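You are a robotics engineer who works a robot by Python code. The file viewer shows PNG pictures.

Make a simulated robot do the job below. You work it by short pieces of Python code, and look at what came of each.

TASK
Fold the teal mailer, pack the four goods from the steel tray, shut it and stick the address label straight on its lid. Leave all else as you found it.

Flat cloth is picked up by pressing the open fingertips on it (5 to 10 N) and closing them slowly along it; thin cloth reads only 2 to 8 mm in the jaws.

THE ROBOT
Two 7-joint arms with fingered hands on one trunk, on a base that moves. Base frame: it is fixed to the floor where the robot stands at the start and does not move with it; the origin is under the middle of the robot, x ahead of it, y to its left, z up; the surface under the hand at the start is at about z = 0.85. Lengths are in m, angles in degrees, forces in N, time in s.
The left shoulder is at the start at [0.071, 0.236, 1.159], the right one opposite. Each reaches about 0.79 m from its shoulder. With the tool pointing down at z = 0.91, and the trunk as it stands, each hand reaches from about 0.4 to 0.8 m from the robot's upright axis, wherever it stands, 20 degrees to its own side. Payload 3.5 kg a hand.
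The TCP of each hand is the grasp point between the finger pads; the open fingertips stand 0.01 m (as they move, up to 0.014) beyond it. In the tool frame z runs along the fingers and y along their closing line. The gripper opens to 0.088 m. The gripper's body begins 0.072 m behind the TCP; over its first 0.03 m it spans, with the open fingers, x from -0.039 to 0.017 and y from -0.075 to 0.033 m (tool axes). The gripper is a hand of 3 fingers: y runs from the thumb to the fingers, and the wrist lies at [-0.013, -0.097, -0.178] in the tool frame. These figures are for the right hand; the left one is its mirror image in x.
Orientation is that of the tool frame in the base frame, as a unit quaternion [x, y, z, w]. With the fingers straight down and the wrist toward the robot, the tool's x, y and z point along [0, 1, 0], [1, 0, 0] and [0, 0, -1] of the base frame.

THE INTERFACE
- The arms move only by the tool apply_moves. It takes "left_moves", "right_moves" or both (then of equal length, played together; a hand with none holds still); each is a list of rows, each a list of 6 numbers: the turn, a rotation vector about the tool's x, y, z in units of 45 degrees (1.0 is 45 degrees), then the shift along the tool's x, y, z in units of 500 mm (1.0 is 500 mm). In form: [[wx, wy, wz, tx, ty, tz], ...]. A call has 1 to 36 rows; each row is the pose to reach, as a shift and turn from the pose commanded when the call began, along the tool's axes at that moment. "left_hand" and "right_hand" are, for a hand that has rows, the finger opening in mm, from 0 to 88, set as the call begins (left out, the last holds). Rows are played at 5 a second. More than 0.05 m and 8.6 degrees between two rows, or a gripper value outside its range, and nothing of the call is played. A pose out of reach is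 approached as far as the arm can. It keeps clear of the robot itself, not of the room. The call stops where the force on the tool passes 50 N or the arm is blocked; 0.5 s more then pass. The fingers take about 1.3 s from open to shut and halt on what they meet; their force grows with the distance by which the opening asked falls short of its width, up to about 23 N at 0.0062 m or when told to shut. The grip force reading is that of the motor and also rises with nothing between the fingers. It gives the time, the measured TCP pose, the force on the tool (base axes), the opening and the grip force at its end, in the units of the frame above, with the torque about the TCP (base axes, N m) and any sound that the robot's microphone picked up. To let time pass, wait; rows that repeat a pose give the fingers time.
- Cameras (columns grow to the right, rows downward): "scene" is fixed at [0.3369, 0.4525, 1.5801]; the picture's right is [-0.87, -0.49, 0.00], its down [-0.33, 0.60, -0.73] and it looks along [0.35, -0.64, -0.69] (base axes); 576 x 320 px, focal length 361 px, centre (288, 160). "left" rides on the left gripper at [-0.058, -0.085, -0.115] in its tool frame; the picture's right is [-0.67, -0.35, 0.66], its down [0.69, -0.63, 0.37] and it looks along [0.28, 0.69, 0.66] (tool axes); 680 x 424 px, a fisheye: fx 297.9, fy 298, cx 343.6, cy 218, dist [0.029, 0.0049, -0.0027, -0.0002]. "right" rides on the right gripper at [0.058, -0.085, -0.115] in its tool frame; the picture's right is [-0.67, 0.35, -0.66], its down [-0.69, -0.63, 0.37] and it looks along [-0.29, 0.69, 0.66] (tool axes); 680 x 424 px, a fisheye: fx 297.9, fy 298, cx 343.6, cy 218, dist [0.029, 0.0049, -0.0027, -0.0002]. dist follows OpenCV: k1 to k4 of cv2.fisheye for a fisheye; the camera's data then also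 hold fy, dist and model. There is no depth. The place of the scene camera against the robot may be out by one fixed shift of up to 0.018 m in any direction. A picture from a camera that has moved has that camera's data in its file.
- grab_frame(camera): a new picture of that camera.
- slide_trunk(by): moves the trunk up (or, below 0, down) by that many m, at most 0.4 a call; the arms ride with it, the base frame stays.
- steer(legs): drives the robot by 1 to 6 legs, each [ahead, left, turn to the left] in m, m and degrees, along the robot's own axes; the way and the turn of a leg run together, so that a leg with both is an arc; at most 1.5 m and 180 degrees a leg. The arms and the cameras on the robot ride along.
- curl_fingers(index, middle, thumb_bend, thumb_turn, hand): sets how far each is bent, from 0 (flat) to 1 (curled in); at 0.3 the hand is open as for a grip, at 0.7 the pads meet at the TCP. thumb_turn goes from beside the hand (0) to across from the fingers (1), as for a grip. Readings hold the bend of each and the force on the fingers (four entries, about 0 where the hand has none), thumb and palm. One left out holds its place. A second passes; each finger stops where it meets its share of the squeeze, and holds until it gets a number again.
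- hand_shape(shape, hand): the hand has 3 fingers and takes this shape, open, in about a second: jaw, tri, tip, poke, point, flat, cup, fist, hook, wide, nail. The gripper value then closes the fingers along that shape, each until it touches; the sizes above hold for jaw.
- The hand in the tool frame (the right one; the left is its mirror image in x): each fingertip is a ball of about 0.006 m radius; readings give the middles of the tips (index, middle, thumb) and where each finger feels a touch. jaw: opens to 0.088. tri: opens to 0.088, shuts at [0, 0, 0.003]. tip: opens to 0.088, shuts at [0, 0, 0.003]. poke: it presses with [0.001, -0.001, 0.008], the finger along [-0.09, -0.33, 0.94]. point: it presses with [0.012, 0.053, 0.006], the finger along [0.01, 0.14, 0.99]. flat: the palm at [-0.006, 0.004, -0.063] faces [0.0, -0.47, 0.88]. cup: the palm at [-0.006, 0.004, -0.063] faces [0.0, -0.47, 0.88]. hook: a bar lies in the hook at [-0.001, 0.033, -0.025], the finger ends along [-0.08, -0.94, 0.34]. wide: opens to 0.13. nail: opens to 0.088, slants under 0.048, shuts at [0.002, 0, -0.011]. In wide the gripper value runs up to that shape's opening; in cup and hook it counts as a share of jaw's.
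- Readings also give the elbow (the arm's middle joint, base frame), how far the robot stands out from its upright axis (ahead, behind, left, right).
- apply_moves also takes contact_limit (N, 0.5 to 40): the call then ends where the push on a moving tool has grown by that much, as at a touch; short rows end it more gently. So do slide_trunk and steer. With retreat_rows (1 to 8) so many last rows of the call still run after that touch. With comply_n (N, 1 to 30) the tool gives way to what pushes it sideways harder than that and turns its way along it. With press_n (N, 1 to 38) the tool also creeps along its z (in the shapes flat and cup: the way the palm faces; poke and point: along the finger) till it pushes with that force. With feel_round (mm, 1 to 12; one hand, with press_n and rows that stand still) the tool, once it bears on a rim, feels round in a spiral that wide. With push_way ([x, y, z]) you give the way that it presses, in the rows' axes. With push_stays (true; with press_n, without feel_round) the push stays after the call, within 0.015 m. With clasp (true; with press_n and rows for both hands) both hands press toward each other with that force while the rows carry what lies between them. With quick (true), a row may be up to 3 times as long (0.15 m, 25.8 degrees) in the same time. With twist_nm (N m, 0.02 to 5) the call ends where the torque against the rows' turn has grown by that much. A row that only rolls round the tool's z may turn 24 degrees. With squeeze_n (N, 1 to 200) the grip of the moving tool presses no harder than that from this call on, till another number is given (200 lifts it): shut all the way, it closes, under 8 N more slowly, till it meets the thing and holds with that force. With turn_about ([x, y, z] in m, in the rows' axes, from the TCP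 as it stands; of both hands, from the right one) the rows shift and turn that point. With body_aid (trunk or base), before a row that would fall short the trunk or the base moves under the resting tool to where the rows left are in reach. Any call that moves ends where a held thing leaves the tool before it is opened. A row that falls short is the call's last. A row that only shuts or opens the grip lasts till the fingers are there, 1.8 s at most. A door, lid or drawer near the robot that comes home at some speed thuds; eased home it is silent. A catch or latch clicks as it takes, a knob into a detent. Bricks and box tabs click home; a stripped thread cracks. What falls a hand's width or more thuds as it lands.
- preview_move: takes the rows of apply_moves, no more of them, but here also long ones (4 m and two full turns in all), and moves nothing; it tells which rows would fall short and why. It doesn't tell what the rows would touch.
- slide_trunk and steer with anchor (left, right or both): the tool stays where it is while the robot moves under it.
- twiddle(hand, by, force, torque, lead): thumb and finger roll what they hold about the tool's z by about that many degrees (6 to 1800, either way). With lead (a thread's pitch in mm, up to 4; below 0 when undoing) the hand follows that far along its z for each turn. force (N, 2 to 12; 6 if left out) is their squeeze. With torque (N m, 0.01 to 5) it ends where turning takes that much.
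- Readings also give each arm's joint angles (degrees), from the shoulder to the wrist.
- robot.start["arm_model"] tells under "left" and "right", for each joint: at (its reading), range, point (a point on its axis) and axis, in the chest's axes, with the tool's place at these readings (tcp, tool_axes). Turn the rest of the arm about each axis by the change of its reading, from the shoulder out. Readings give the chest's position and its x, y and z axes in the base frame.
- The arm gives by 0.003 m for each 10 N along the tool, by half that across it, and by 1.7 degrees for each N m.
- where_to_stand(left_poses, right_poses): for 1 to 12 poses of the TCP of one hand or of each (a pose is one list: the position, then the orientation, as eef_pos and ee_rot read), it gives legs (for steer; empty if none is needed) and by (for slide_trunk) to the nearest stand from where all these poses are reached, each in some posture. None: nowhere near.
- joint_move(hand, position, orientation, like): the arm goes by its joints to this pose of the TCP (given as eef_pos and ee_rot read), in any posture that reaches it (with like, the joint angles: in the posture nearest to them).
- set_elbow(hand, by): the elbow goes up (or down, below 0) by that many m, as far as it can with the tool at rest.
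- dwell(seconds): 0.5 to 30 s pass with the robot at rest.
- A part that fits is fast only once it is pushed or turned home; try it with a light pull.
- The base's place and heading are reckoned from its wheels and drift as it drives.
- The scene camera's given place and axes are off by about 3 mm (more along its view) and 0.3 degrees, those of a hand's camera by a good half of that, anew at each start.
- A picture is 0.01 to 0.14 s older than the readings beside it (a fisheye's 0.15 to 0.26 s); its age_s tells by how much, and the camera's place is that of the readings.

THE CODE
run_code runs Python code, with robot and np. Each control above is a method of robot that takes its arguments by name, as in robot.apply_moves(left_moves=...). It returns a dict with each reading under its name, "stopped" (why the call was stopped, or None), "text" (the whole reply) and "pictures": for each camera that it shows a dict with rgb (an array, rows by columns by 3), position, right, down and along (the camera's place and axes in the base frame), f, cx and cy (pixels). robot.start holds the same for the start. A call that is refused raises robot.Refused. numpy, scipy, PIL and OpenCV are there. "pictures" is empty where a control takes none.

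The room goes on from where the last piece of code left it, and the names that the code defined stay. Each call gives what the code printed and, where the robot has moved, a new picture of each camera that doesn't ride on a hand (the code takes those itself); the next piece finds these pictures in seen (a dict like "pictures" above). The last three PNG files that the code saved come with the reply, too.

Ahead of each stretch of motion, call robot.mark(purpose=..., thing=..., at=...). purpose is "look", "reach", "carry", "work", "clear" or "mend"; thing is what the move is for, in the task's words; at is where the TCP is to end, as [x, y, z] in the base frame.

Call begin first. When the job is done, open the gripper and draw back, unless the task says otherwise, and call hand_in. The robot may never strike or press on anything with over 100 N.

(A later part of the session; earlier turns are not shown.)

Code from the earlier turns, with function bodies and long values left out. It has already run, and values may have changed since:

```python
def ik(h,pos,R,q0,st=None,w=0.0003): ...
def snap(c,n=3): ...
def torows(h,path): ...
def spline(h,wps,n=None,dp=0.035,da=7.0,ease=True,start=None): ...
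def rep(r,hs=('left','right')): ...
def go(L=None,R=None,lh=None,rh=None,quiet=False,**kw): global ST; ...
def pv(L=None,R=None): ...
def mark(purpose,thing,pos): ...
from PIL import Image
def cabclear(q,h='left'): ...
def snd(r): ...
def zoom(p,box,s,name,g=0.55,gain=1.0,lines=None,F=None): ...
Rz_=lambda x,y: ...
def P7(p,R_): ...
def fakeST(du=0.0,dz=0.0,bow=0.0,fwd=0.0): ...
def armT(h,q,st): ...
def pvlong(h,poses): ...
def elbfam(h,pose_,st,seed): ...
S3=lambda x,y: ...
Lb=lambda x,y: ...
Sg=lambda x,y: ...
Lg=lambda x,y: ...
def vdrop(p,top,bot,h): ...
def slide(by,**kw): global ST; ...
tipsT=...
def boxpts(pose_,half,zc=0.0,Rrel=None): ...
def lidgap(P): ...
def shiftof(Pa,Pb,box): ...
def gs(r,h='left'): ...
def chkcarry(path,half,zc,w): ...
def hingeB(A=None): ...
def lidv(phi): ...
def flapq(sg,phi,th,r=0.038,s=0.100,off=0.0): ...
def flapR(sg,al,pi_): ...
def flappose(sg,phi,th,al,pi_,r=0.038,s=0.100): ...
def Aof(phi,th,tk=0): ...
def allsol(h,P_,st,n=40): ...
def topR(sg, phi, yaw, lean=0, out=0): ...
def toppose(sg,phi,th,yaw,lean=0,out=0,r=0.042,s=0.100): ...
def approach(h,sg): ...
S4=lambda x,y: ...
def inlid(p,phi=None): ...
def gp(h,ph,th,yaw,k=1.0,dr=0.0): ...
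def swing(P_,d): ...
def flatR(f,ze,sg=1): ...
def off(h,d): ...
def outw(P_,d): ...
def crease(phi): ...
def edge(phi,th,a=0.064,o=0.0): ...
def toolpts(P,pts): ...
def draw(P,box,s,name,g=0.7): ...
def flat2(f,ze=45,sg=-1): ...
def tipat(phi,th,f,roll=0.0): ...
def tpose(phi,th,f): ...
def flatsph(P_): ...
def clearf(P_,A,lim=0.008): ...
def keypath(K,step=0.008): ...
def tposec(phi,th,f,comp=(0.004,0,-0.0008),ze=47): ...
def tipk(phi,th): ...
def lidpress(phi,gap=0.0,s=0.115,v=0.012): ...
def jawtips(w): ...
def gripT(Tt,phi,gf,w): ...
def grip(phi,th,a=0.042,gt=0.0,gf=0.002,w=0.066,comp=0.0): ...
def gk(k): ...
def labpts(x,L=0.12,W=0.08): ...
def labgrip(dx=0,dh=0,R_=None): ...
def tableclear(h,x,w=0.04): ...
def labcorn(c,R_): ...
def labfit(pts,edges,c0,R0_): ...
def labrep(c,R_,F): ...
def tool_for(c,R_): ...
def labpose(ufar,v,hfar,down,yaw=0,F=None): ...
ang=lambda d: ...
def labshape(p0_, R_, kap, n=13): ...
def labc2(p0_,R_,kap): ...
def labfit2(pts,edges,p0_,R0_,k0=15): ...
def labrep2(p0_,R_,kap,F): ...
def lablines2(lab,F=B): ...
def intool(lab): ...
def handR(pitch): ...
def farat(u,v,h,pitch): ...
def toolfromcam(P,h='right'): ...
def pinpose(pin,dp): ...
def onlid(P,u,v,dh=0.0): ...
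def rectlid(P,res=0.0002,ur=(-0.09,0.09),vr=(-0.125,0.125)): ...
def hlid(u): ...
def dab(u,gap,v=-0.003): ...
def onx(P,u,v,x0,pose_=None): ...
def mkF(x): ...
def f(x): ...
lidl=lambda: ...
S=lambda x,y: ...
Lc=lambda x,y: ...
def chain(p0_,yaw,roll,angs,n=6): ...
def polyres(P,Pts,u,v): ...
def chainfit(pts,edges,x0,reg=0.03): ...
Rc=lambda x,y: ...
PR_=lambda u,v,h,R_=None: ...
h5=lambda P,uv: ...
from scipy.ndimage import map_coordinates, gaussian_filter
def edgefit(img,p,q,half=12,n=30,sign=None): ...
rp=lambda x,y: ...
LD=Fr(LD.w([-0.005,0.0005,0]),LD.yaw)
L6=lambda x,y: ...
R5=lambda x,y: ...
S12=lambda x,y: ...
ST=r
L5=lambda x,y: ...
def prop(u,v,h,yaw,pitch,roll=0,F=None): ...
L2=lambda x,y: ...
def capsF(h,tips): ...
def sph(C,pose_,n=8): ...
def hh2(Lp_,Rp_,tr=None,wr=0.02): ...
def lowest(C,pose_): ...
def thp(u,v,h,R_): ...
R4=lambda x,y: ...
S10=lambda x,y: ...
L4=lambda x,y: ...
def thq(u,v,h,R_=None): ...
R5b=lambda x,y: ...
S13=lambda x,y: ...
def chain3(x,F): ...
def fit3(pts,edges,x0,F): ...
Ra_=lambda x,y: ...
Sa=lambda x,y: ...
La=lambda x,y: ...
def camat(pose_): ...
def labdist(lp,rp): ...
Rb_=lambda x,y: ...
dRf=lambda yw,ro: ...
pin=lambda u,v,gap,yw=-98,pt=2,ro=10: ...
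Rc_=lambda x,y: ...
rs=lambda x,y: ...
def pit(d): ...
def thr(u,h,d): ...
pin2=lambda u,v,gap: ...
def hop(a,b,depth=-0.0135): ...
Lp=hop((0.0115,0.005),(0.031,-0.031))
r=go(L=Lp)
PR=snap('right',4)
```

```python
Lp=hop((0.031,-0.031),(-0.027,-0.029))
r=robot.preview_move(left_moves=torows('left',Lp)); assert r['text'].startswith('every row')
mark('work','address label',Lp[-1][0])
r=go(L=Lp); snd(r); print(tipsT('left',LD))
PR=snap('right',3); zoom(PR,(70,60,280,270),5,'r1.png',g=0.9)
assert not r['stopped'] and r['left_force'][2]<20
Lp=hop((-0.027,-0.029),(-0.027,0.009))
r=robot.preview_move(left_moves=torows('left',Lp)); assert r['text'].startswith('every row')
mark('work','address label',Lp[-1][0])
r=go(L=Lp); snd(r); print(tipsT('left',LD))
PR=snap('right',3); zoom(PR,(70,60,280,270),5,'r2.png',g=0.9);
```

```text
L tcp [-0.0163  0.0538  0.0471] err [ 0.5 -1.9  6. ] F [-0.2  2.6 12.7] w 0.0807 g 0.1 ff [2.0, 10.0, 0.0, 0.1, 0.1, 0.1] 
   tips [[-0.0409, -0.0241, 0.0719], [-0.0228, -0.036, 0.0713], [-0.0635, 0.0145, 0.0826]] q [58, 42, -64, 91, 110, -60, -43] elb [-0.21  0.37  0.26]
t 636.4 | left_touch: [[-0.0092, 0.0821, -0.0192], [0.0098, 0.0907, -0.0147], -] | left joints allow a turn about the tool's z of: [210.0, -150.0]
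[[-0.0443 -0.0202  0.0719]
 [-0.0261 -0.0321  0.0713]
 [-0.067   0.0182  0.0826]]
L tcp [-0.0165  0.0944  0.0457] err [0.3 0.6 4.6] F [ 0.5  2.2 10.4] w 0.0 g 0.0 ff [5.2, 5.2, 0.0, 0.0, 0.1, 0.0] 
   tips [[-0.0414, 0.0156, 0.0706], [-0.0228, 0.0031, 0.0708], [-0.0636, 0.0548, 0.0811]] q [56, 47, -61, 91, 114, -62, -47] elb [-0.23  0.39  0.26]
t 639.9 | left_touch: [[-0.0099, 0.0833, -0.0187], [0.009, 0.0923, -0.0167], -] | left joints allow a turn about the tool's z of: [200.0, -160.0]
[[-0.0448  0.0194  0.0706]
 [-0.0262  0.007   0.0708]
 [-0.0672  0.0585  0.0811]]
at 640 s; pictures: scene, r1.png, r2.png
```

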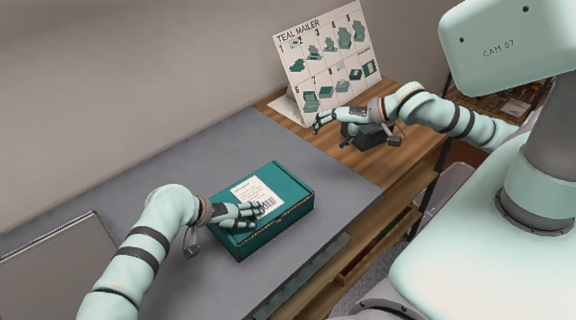

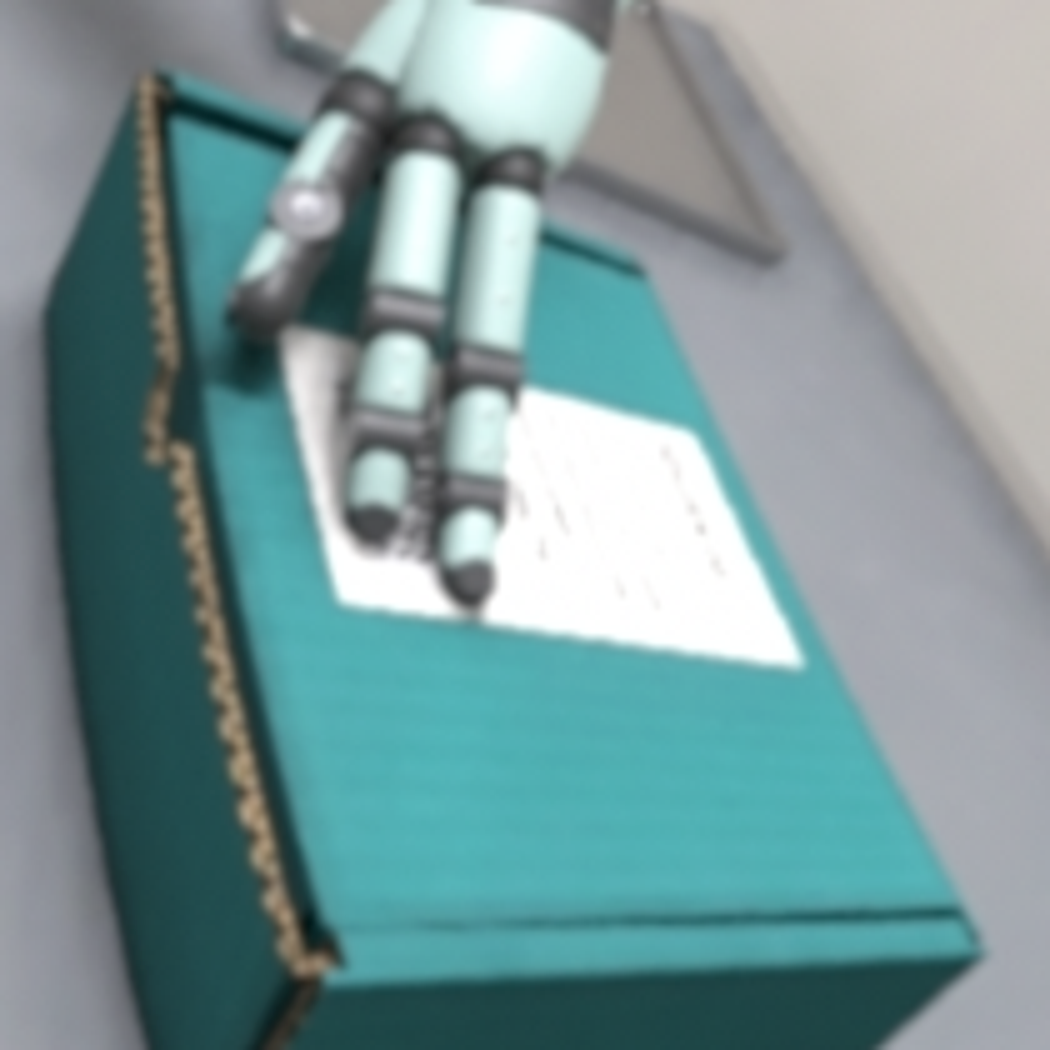

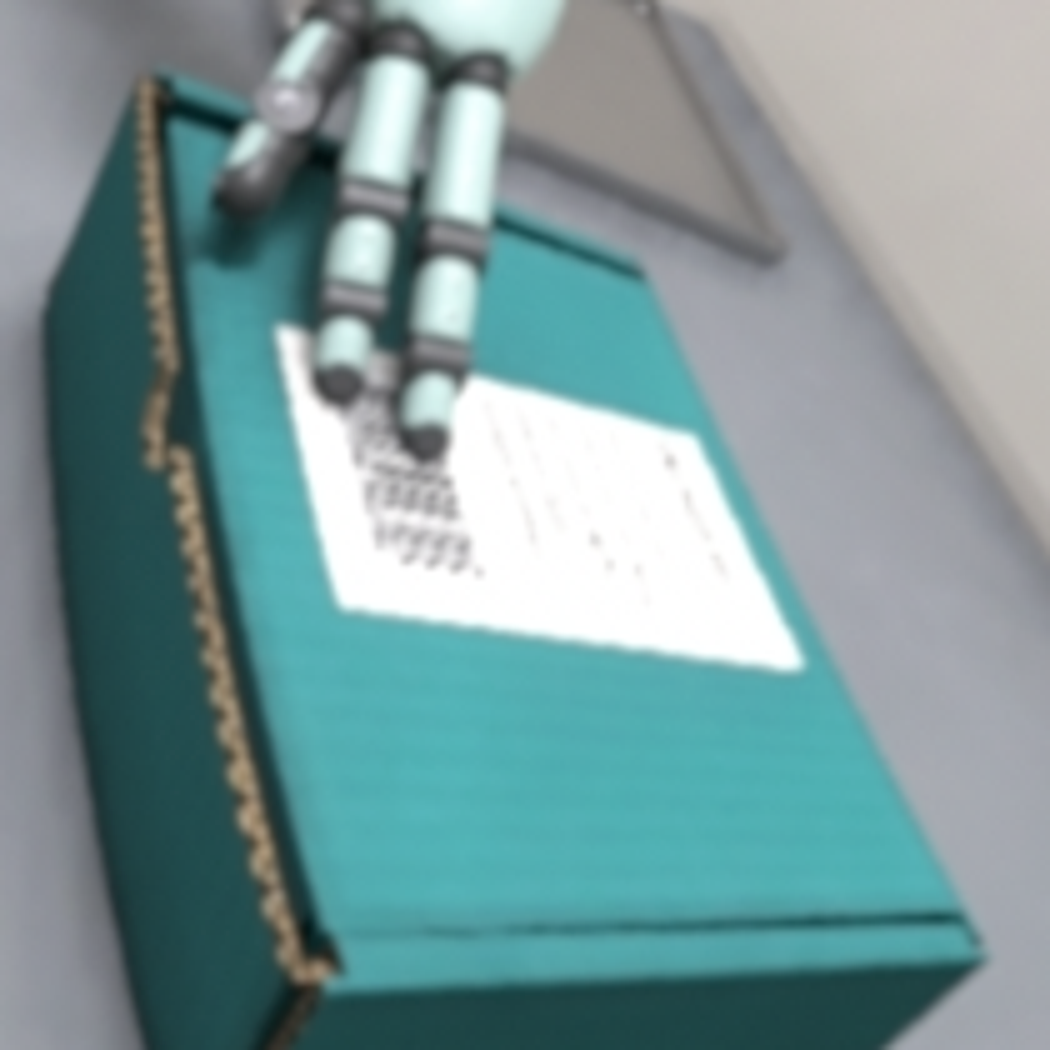

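```python
Lp=hop((-0.027,0.009),(0.050,0.018),-0.013)
r=robot.preview_move(left_moves=torows('left',Lp)); assert r['text'].startswith('every row'); print(len(Lp))
mark('work','address label',Lp[-1][0])
r=go(L=Lp); snd(r); print(tipsT('left',LD))
PR=snap('right',3); zoom(PR,(70,60,280,270),5,'r2.png',g=0.9)
Wl=[pin2(0.050,0.017,0.005),prop(0.040,0.040,0.130,-94,4,6,F=LD),prop(0.020,0.120,0.185,-85,6,0,F=LD),prop(0.010,0.175,0.205,-80,6,0,F=LD)]
Lout=spline('left',Wl,dp=0.025)
qL=np.array(ST['left_joint angles'])
for b in Lout[1::3]+Lout[-1:]:
    qL,e3,e4=ik('left',*b,qL,ST); print(LD.l(b[0]).round(3),qL.round(),round(e3,1),round(e4,1),cabclear(qL),armT('left',qL,ST)[1:])
r=pv(L=Lout)
```

```text
20
L tcp [0.0596 0.1017 0.0478] err [-0.7 -0.8  3.8] F [-0.8  3.4 10.3] w 0.0 g 0.1 ff [4.7, 5.9, 0.0, 0.0, 0.0, 0.1] 
   tips [[0.034, 0.0225, 0.0717], [0.0535, 0.0105, 0.0723], [0.0125, 0.0621, 0.0832]] q [61, 37, -58, 66, 123, -72, -59] elb [-0.19  0.35  0.27]
t 644.4 | left_touch: [[-0.0097, 0.0832, -0.0196], [0.0094, 0.0918, -0.0157], -] | left joints allow a turn about the tool's z of: [60.0, -190.0]
[[0.0305 0.0267 0.0717]
 [0.0501 0.0147 0.0723]
 [0.0089 0.0661 0.0832]]
[0.055 0.108 0.074] [ 64.  38. -59.  69. 124. -73. -54.] 0.0 0.0 287 (array([-0.193,  0.374,  0.28 ]), array([0.045, 0.215, 0.249]))
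[0.031 0.141 0.121] [ 63.  48. -55.  78. 130. -77. -44.] 0.0 0.0 292 (array([-0.209,  0.417,  0.299]), array([0.03 , 0.258, 0.291]))
[0.007 0.196 0.155] [ 60.  58. -51.  85. 136. -80. -38.] 0.0 0.0 294 (array([-0.239,  0.461,  0.317]), array([0.01 , 0.318, 0.322]))
[-0.01   0.246  0.176] [ 56.  66. -47.  89. 140. -81. -36.] 0.0 0.0 296 (array([-0.271,  0.494,  0.332]), array([-0.011,  0.37 ,  0.342]))
[-0.014  0.259  0.179] [ 55.  68. -46.  90. 141. -81. -37.] 0.0 0.0 296 (array([-0.279,  0.501,  0.336]), array([-0.017,  0.383,  0.346]))
preview: every row is in reach
left fingertips at the last pose, as now bent (base frame): [[0.729, 0.177, 1.063], [0.747, 0.164, 1.06], [0.712, 0.218, 1.076]]
at 644 s; pictures: scene, r2.png
```

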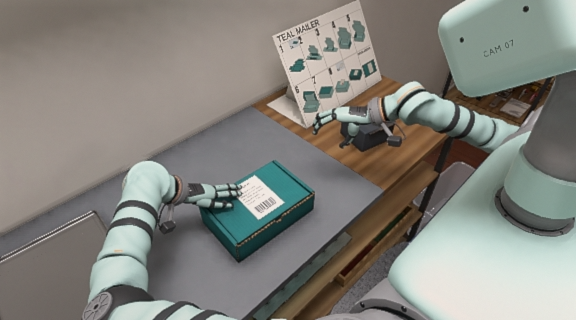

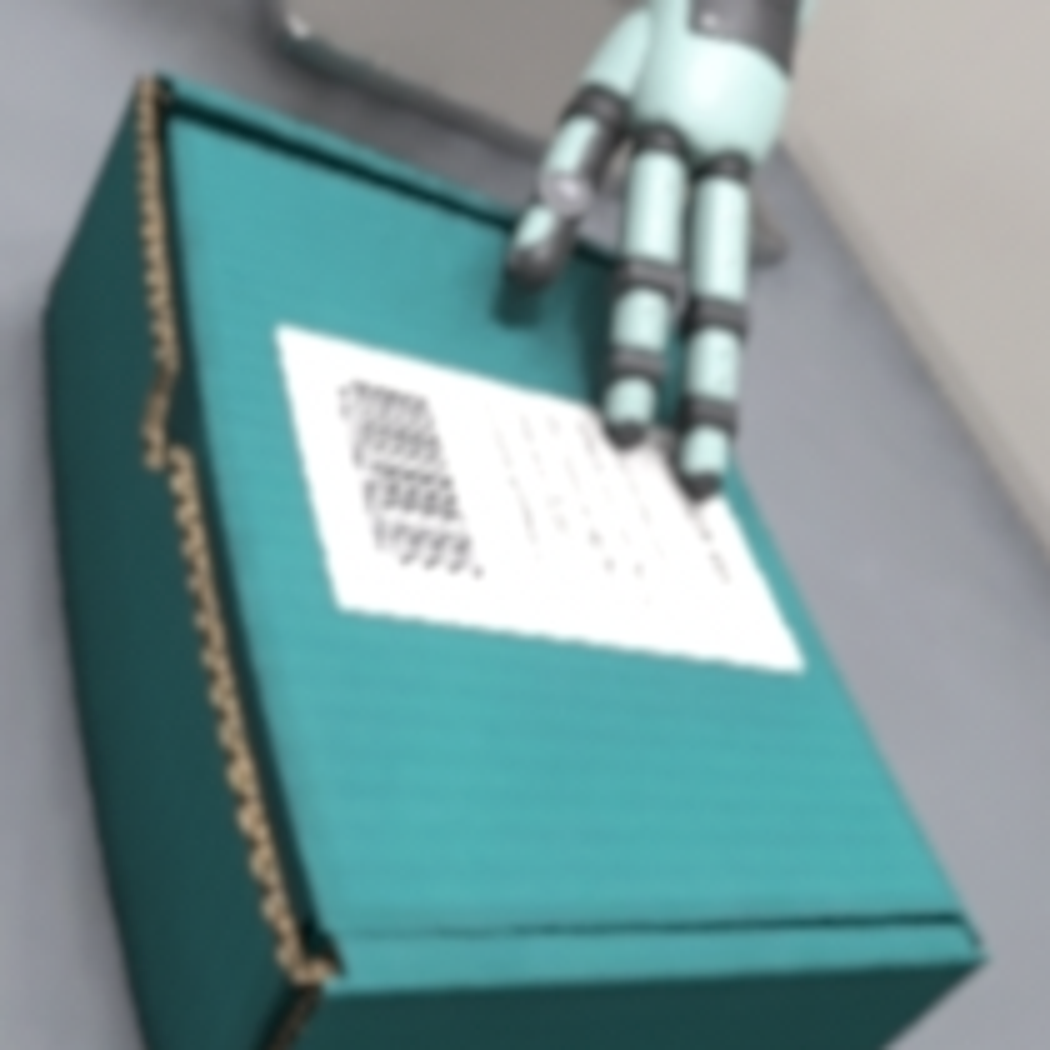

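```python
Wl=[pin2(0.050,0.017,0.005),prop(0.040,0.040,0.128,-94,4,6,F=LD),prop(0.022,0.110,0.178,-86,6,1,F=LD),prop(0.012,0.160,0.198,-82,6,0,F=LD)]
Lout=spline('left',Wl,dp=0.025)
mark('clear','address label',Lout[-1][0])
r=go(L=Lout,lh=88); snd(r); rep(r,['right'])
PR=snap('right',8); PL=snap('left',8); PS=snap('scene',14)
imr=rectlid(PR)[0]; im=rectlid(PL)[0]; ims=rectlid(PS)[0]
Image.fromarray(im).save('rect.png'); zoom(PS,(0,0,576,320),2.3,'s.png',g=0.75); zoom(PR,(70,60,280,310),5,'r.png',g=1.0);
```

```text
L tcp [-0.0048  0.243   0.1709] err [-0.1  2.3 -1.6] F [ 0.5 -0.1 -0.2] w 0.0 g 0.1 ff [0.0, 0.0, 0.0, 0.0, 0.0, 0.0] 
   tips [[-0.0041, 0.1651, 0.1976], [0.0163, 0.1581, 0.1972], [-0.0327, 0.1958, 0.216]] q [59, 68, -53, 89, 143, -78, -41] elb [-0.28  0.47  0.35]
t 647.2 | left joints allow a turn about the tool's z of: [50.0, -150.0]
R tcp [-0.0356 -0.1976  0.1714] err [ 1.7  1.3 -0.6] F [0.7 0.4 0. ] w 0.0576 g 0.0 ff [0.0, 0.1, 0.1, 0.0, 0.0, 0.0] 
   tips [[-0.0107, -0.1752, 0.1846], [-0.0022, -0.1864, 0.185], [-0.0612, -0.2152, 0.1532]] q [9, 52, -9, 135, 60, -61, 33] elb [-0.36 -0.49  0.19]
t 647.2 | left joints allow a turn about the tool's z of: [50.0, -150.0]
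at 647 s; pictures: scene, rect.png, s.png, r.png
```

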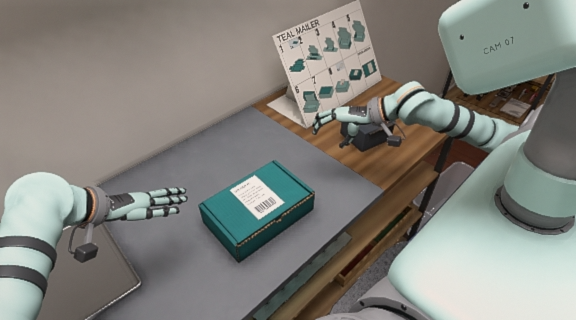

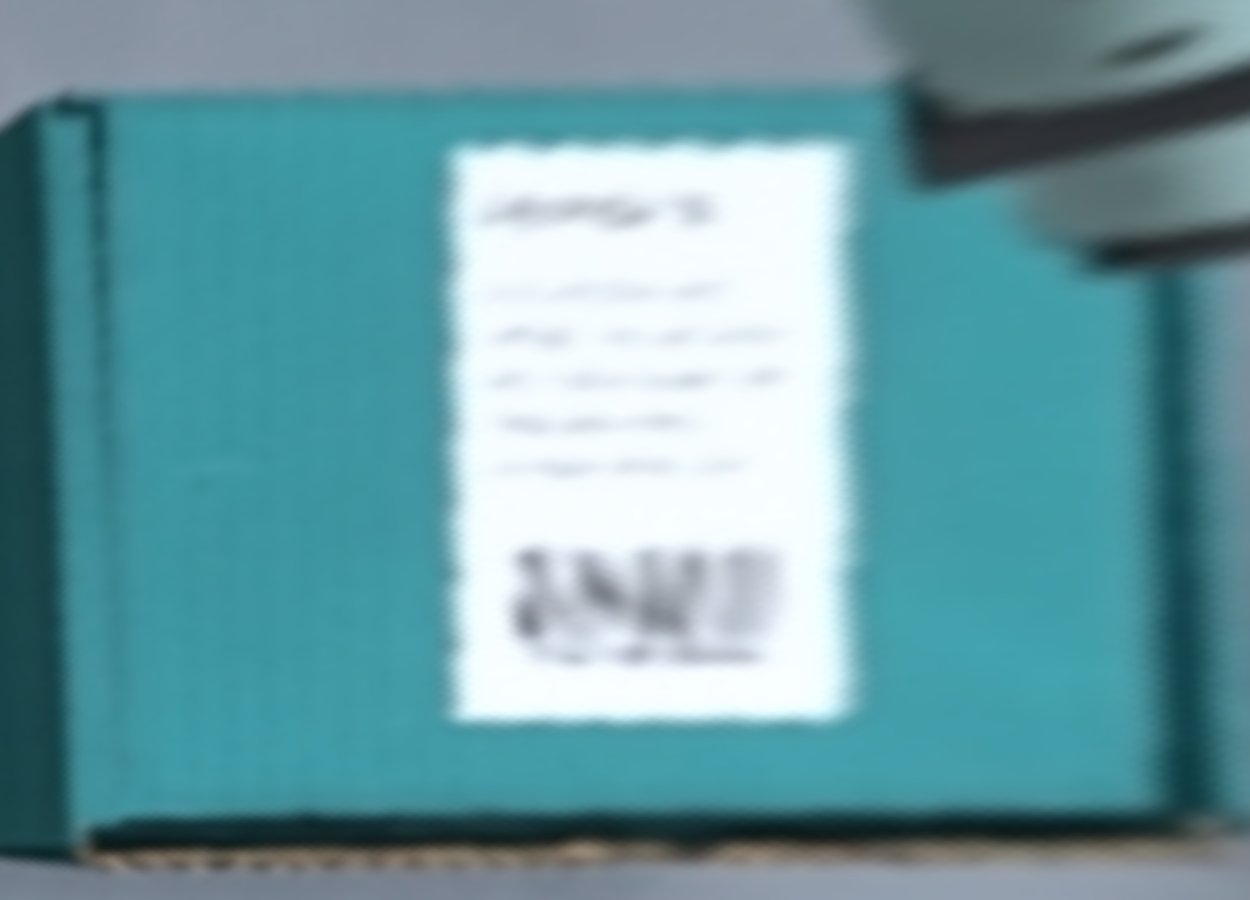

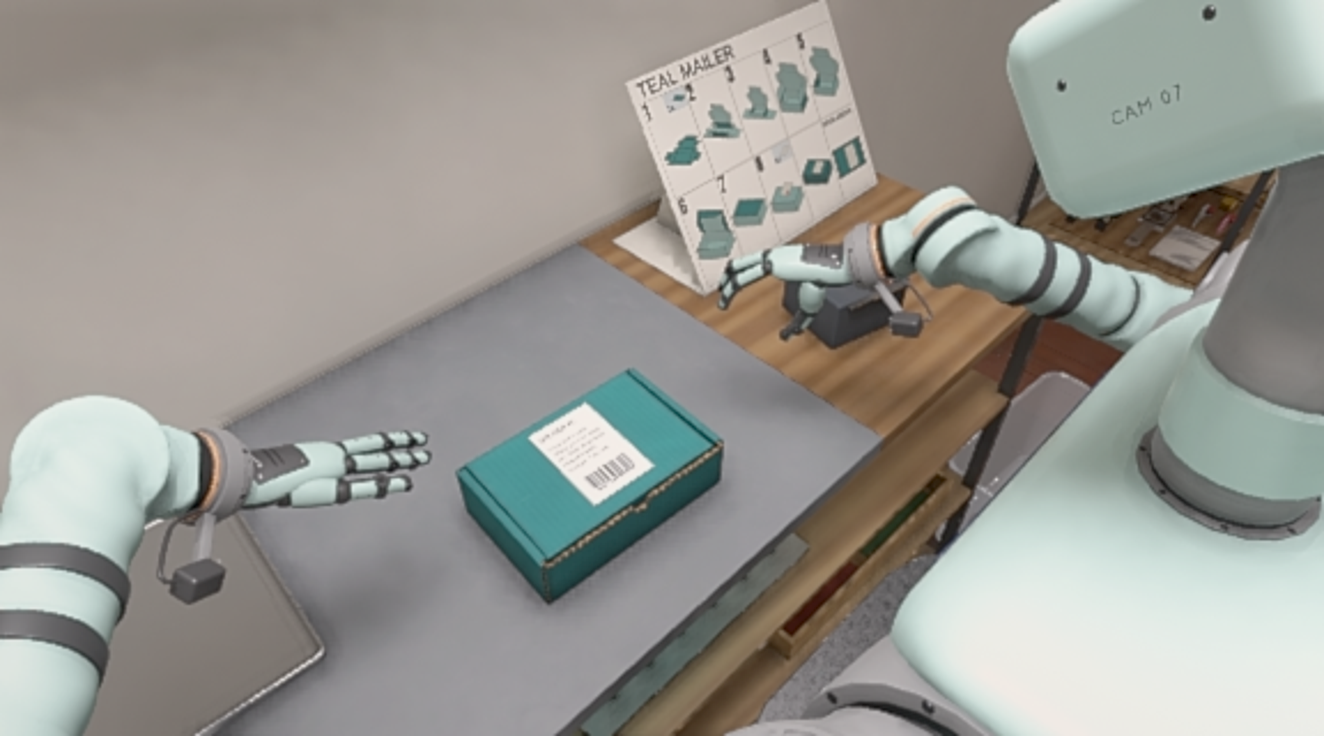

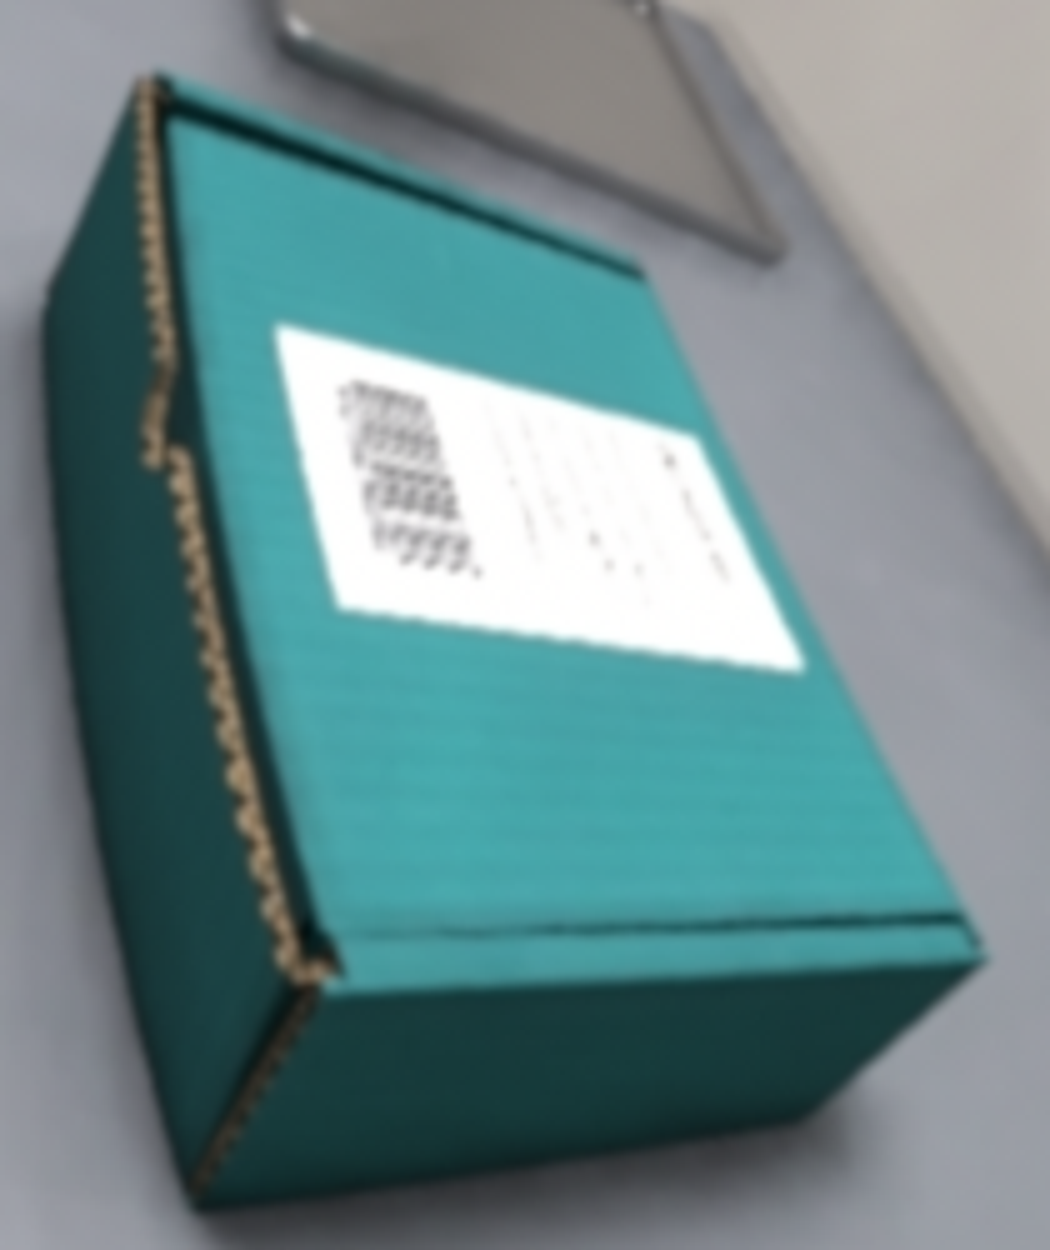

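```python
g=gaussian_filter(im[...,0].astype(float),2); gg=gaussian_filter(im[...,1].astype(float),2)
f_=lambda e:(e[0].round().tolist(),round(float(e[1]),2))
print('L: far',f_(edgefit(g,(470,147),(835,143),half=16)),'near',f_(edgefit(g,(470,721),(835,719),half=16)),'lid back',f_(edgefit(g,(130,95),(860,88),half=16)),'front',f_(edgefit(gg,(150,818),(1130,810),half=14,sign=-1)))
gs_=gaussian_filter(ims[...,0].astype(float),3); ggs=gaussian_filter(ims[...,1].astype(float),3)
print('S: left',f_(edgefit(gs_,(440,150),(442,695),half=20)),'right',f_(edgefit(gs_,(833,150),(836,695),half=20)),'far',f_(edgefit(gs_,(460,130),(815,128),half=20)),'near',f_(edgefit(gs_,(460,714),(815,712),half=20)))
print('S lid: left',f_(edgefit(ggs,(96,130),(100,790),half=12,sign=-1)),'right',f_(edgefit(ggs,(1146,120),(1154,780),half=14,sign=1)),'back',f_(edgefit(gs_,(130,76),(1120,74),half=20)),'front',f_(edgefit(ggs,(130,812),(1120,806),half=14,sign=-1)))
a=robot.start['pictures']['scene']['rgb']; b=PS['rgb']
o=np.concatenate([a,b],0).astype(np.uint8); o=((o/255.)**0.75*255).astype(np.uint8); Image.fromarray(o).resize((1152,1280),Image.BICUBIC).save('cmp.png')
zoom(PL,(0,0,680,424),2,'l.png',g=0.9); zoom(PR,(0,0,680,424),2,'r.png',g=0.9); print(ST['left_bend'],ST['left_shape'],ST['right_gripper_width'])
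```

```text
L: far ([653.0, 145.0], -0.69) near ([652.0, 720.0], -0.26) lid back ([495.0, 89.0], -0.51) front ([640.0, 813.0], -0.28)
S: left ([446.0, 422.0], 89.73) right ([837.0, 422.0], 89.76) far ([638.0, 131.0], -0.35) near ([638.0, 714.0], -0.13)
S lid: left ([100.0, 460.0], 89.35) right ([1155.0, 450.0], 89.03) back ([625.0, 75.0], -0.44) front ([625.0, 810.0], -0.5)
[0.01, 0.0, 0.7, 0.0] flat 0.0576
at 647 s; pictures: cmp.png, l.png, r.png
```

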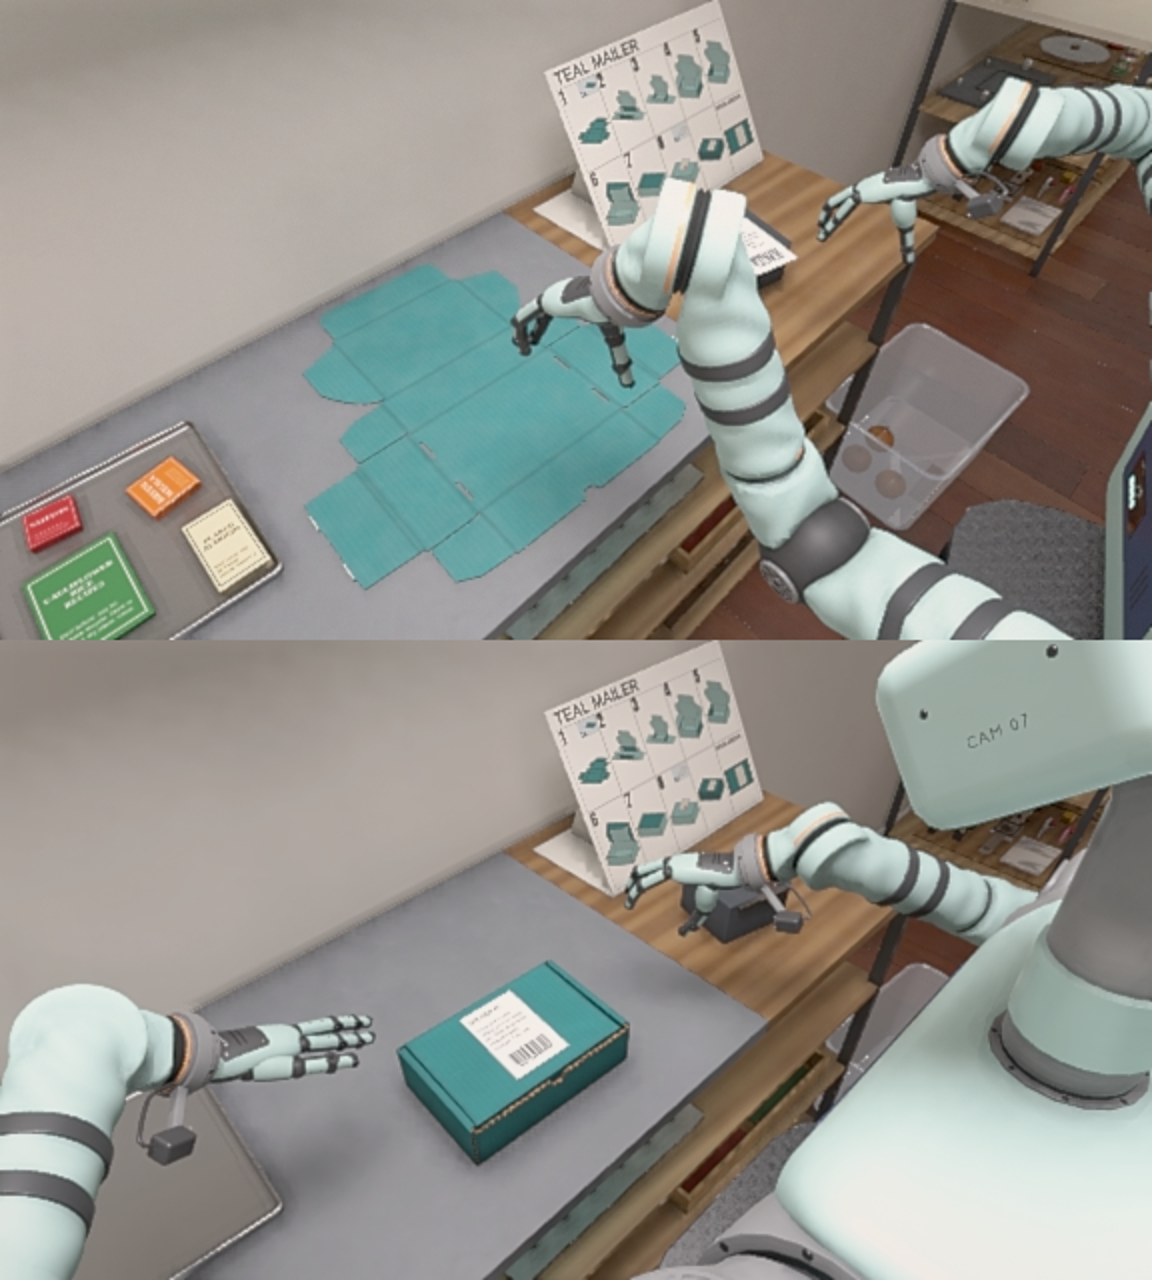

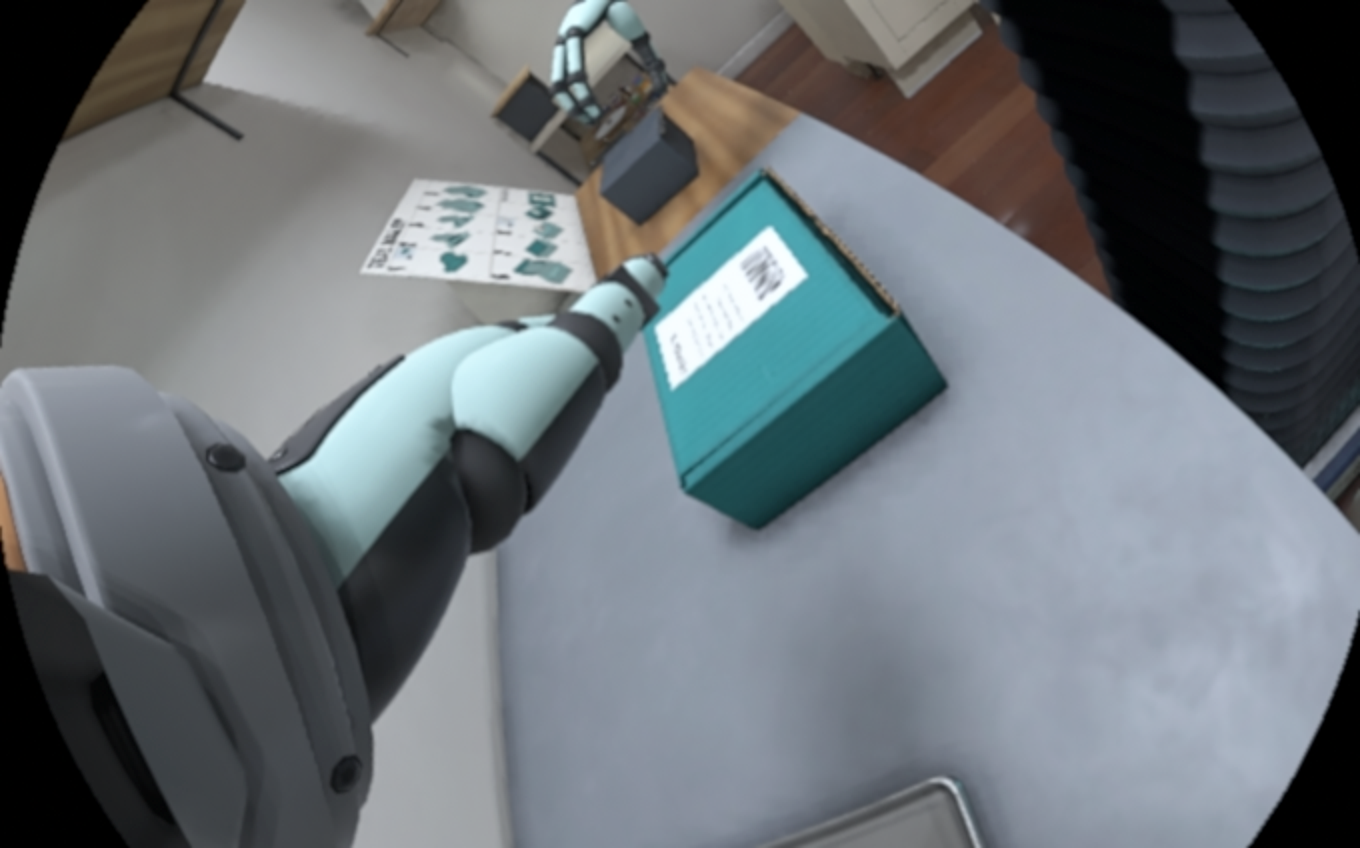

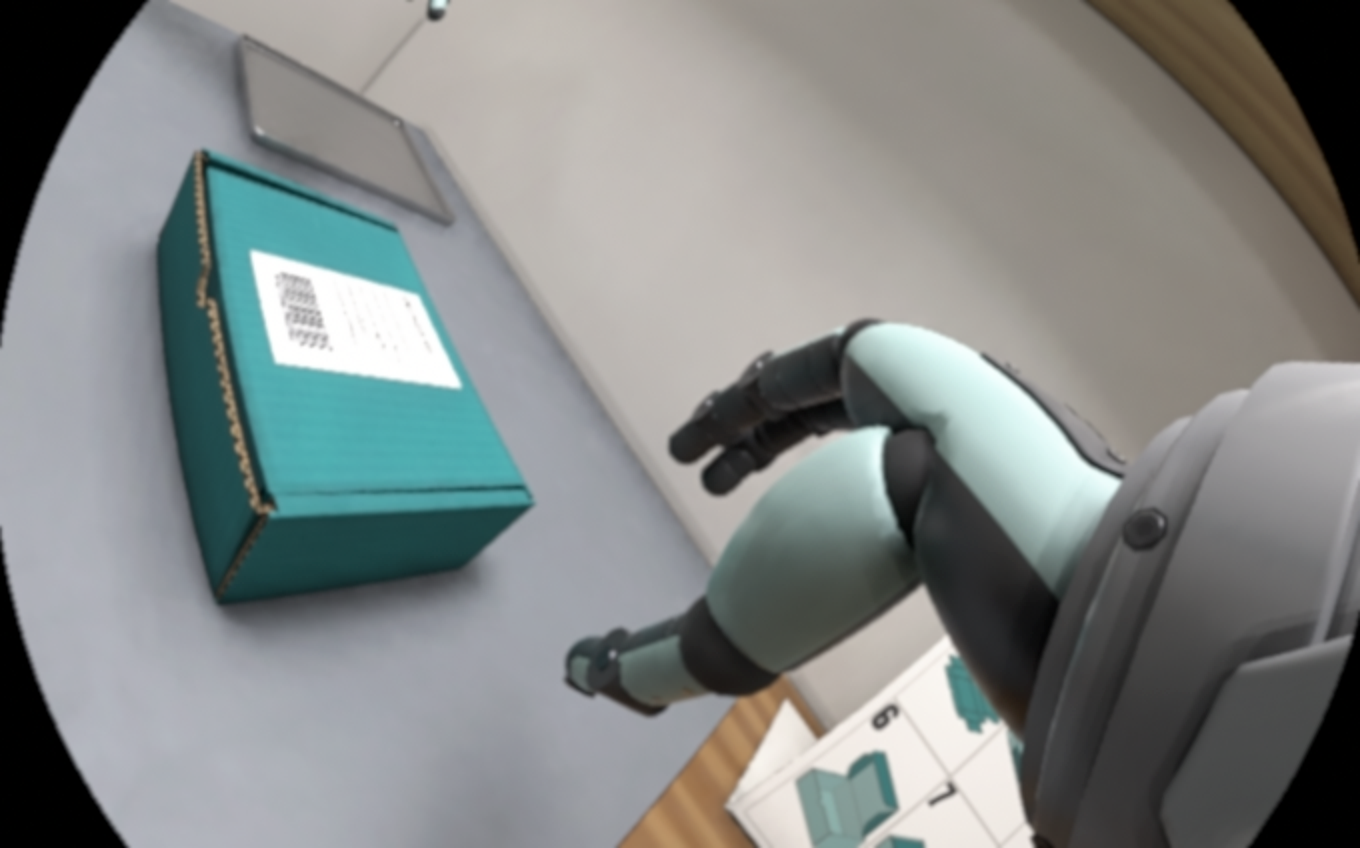

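Request:
hand_in()

```text
Handed in.
```

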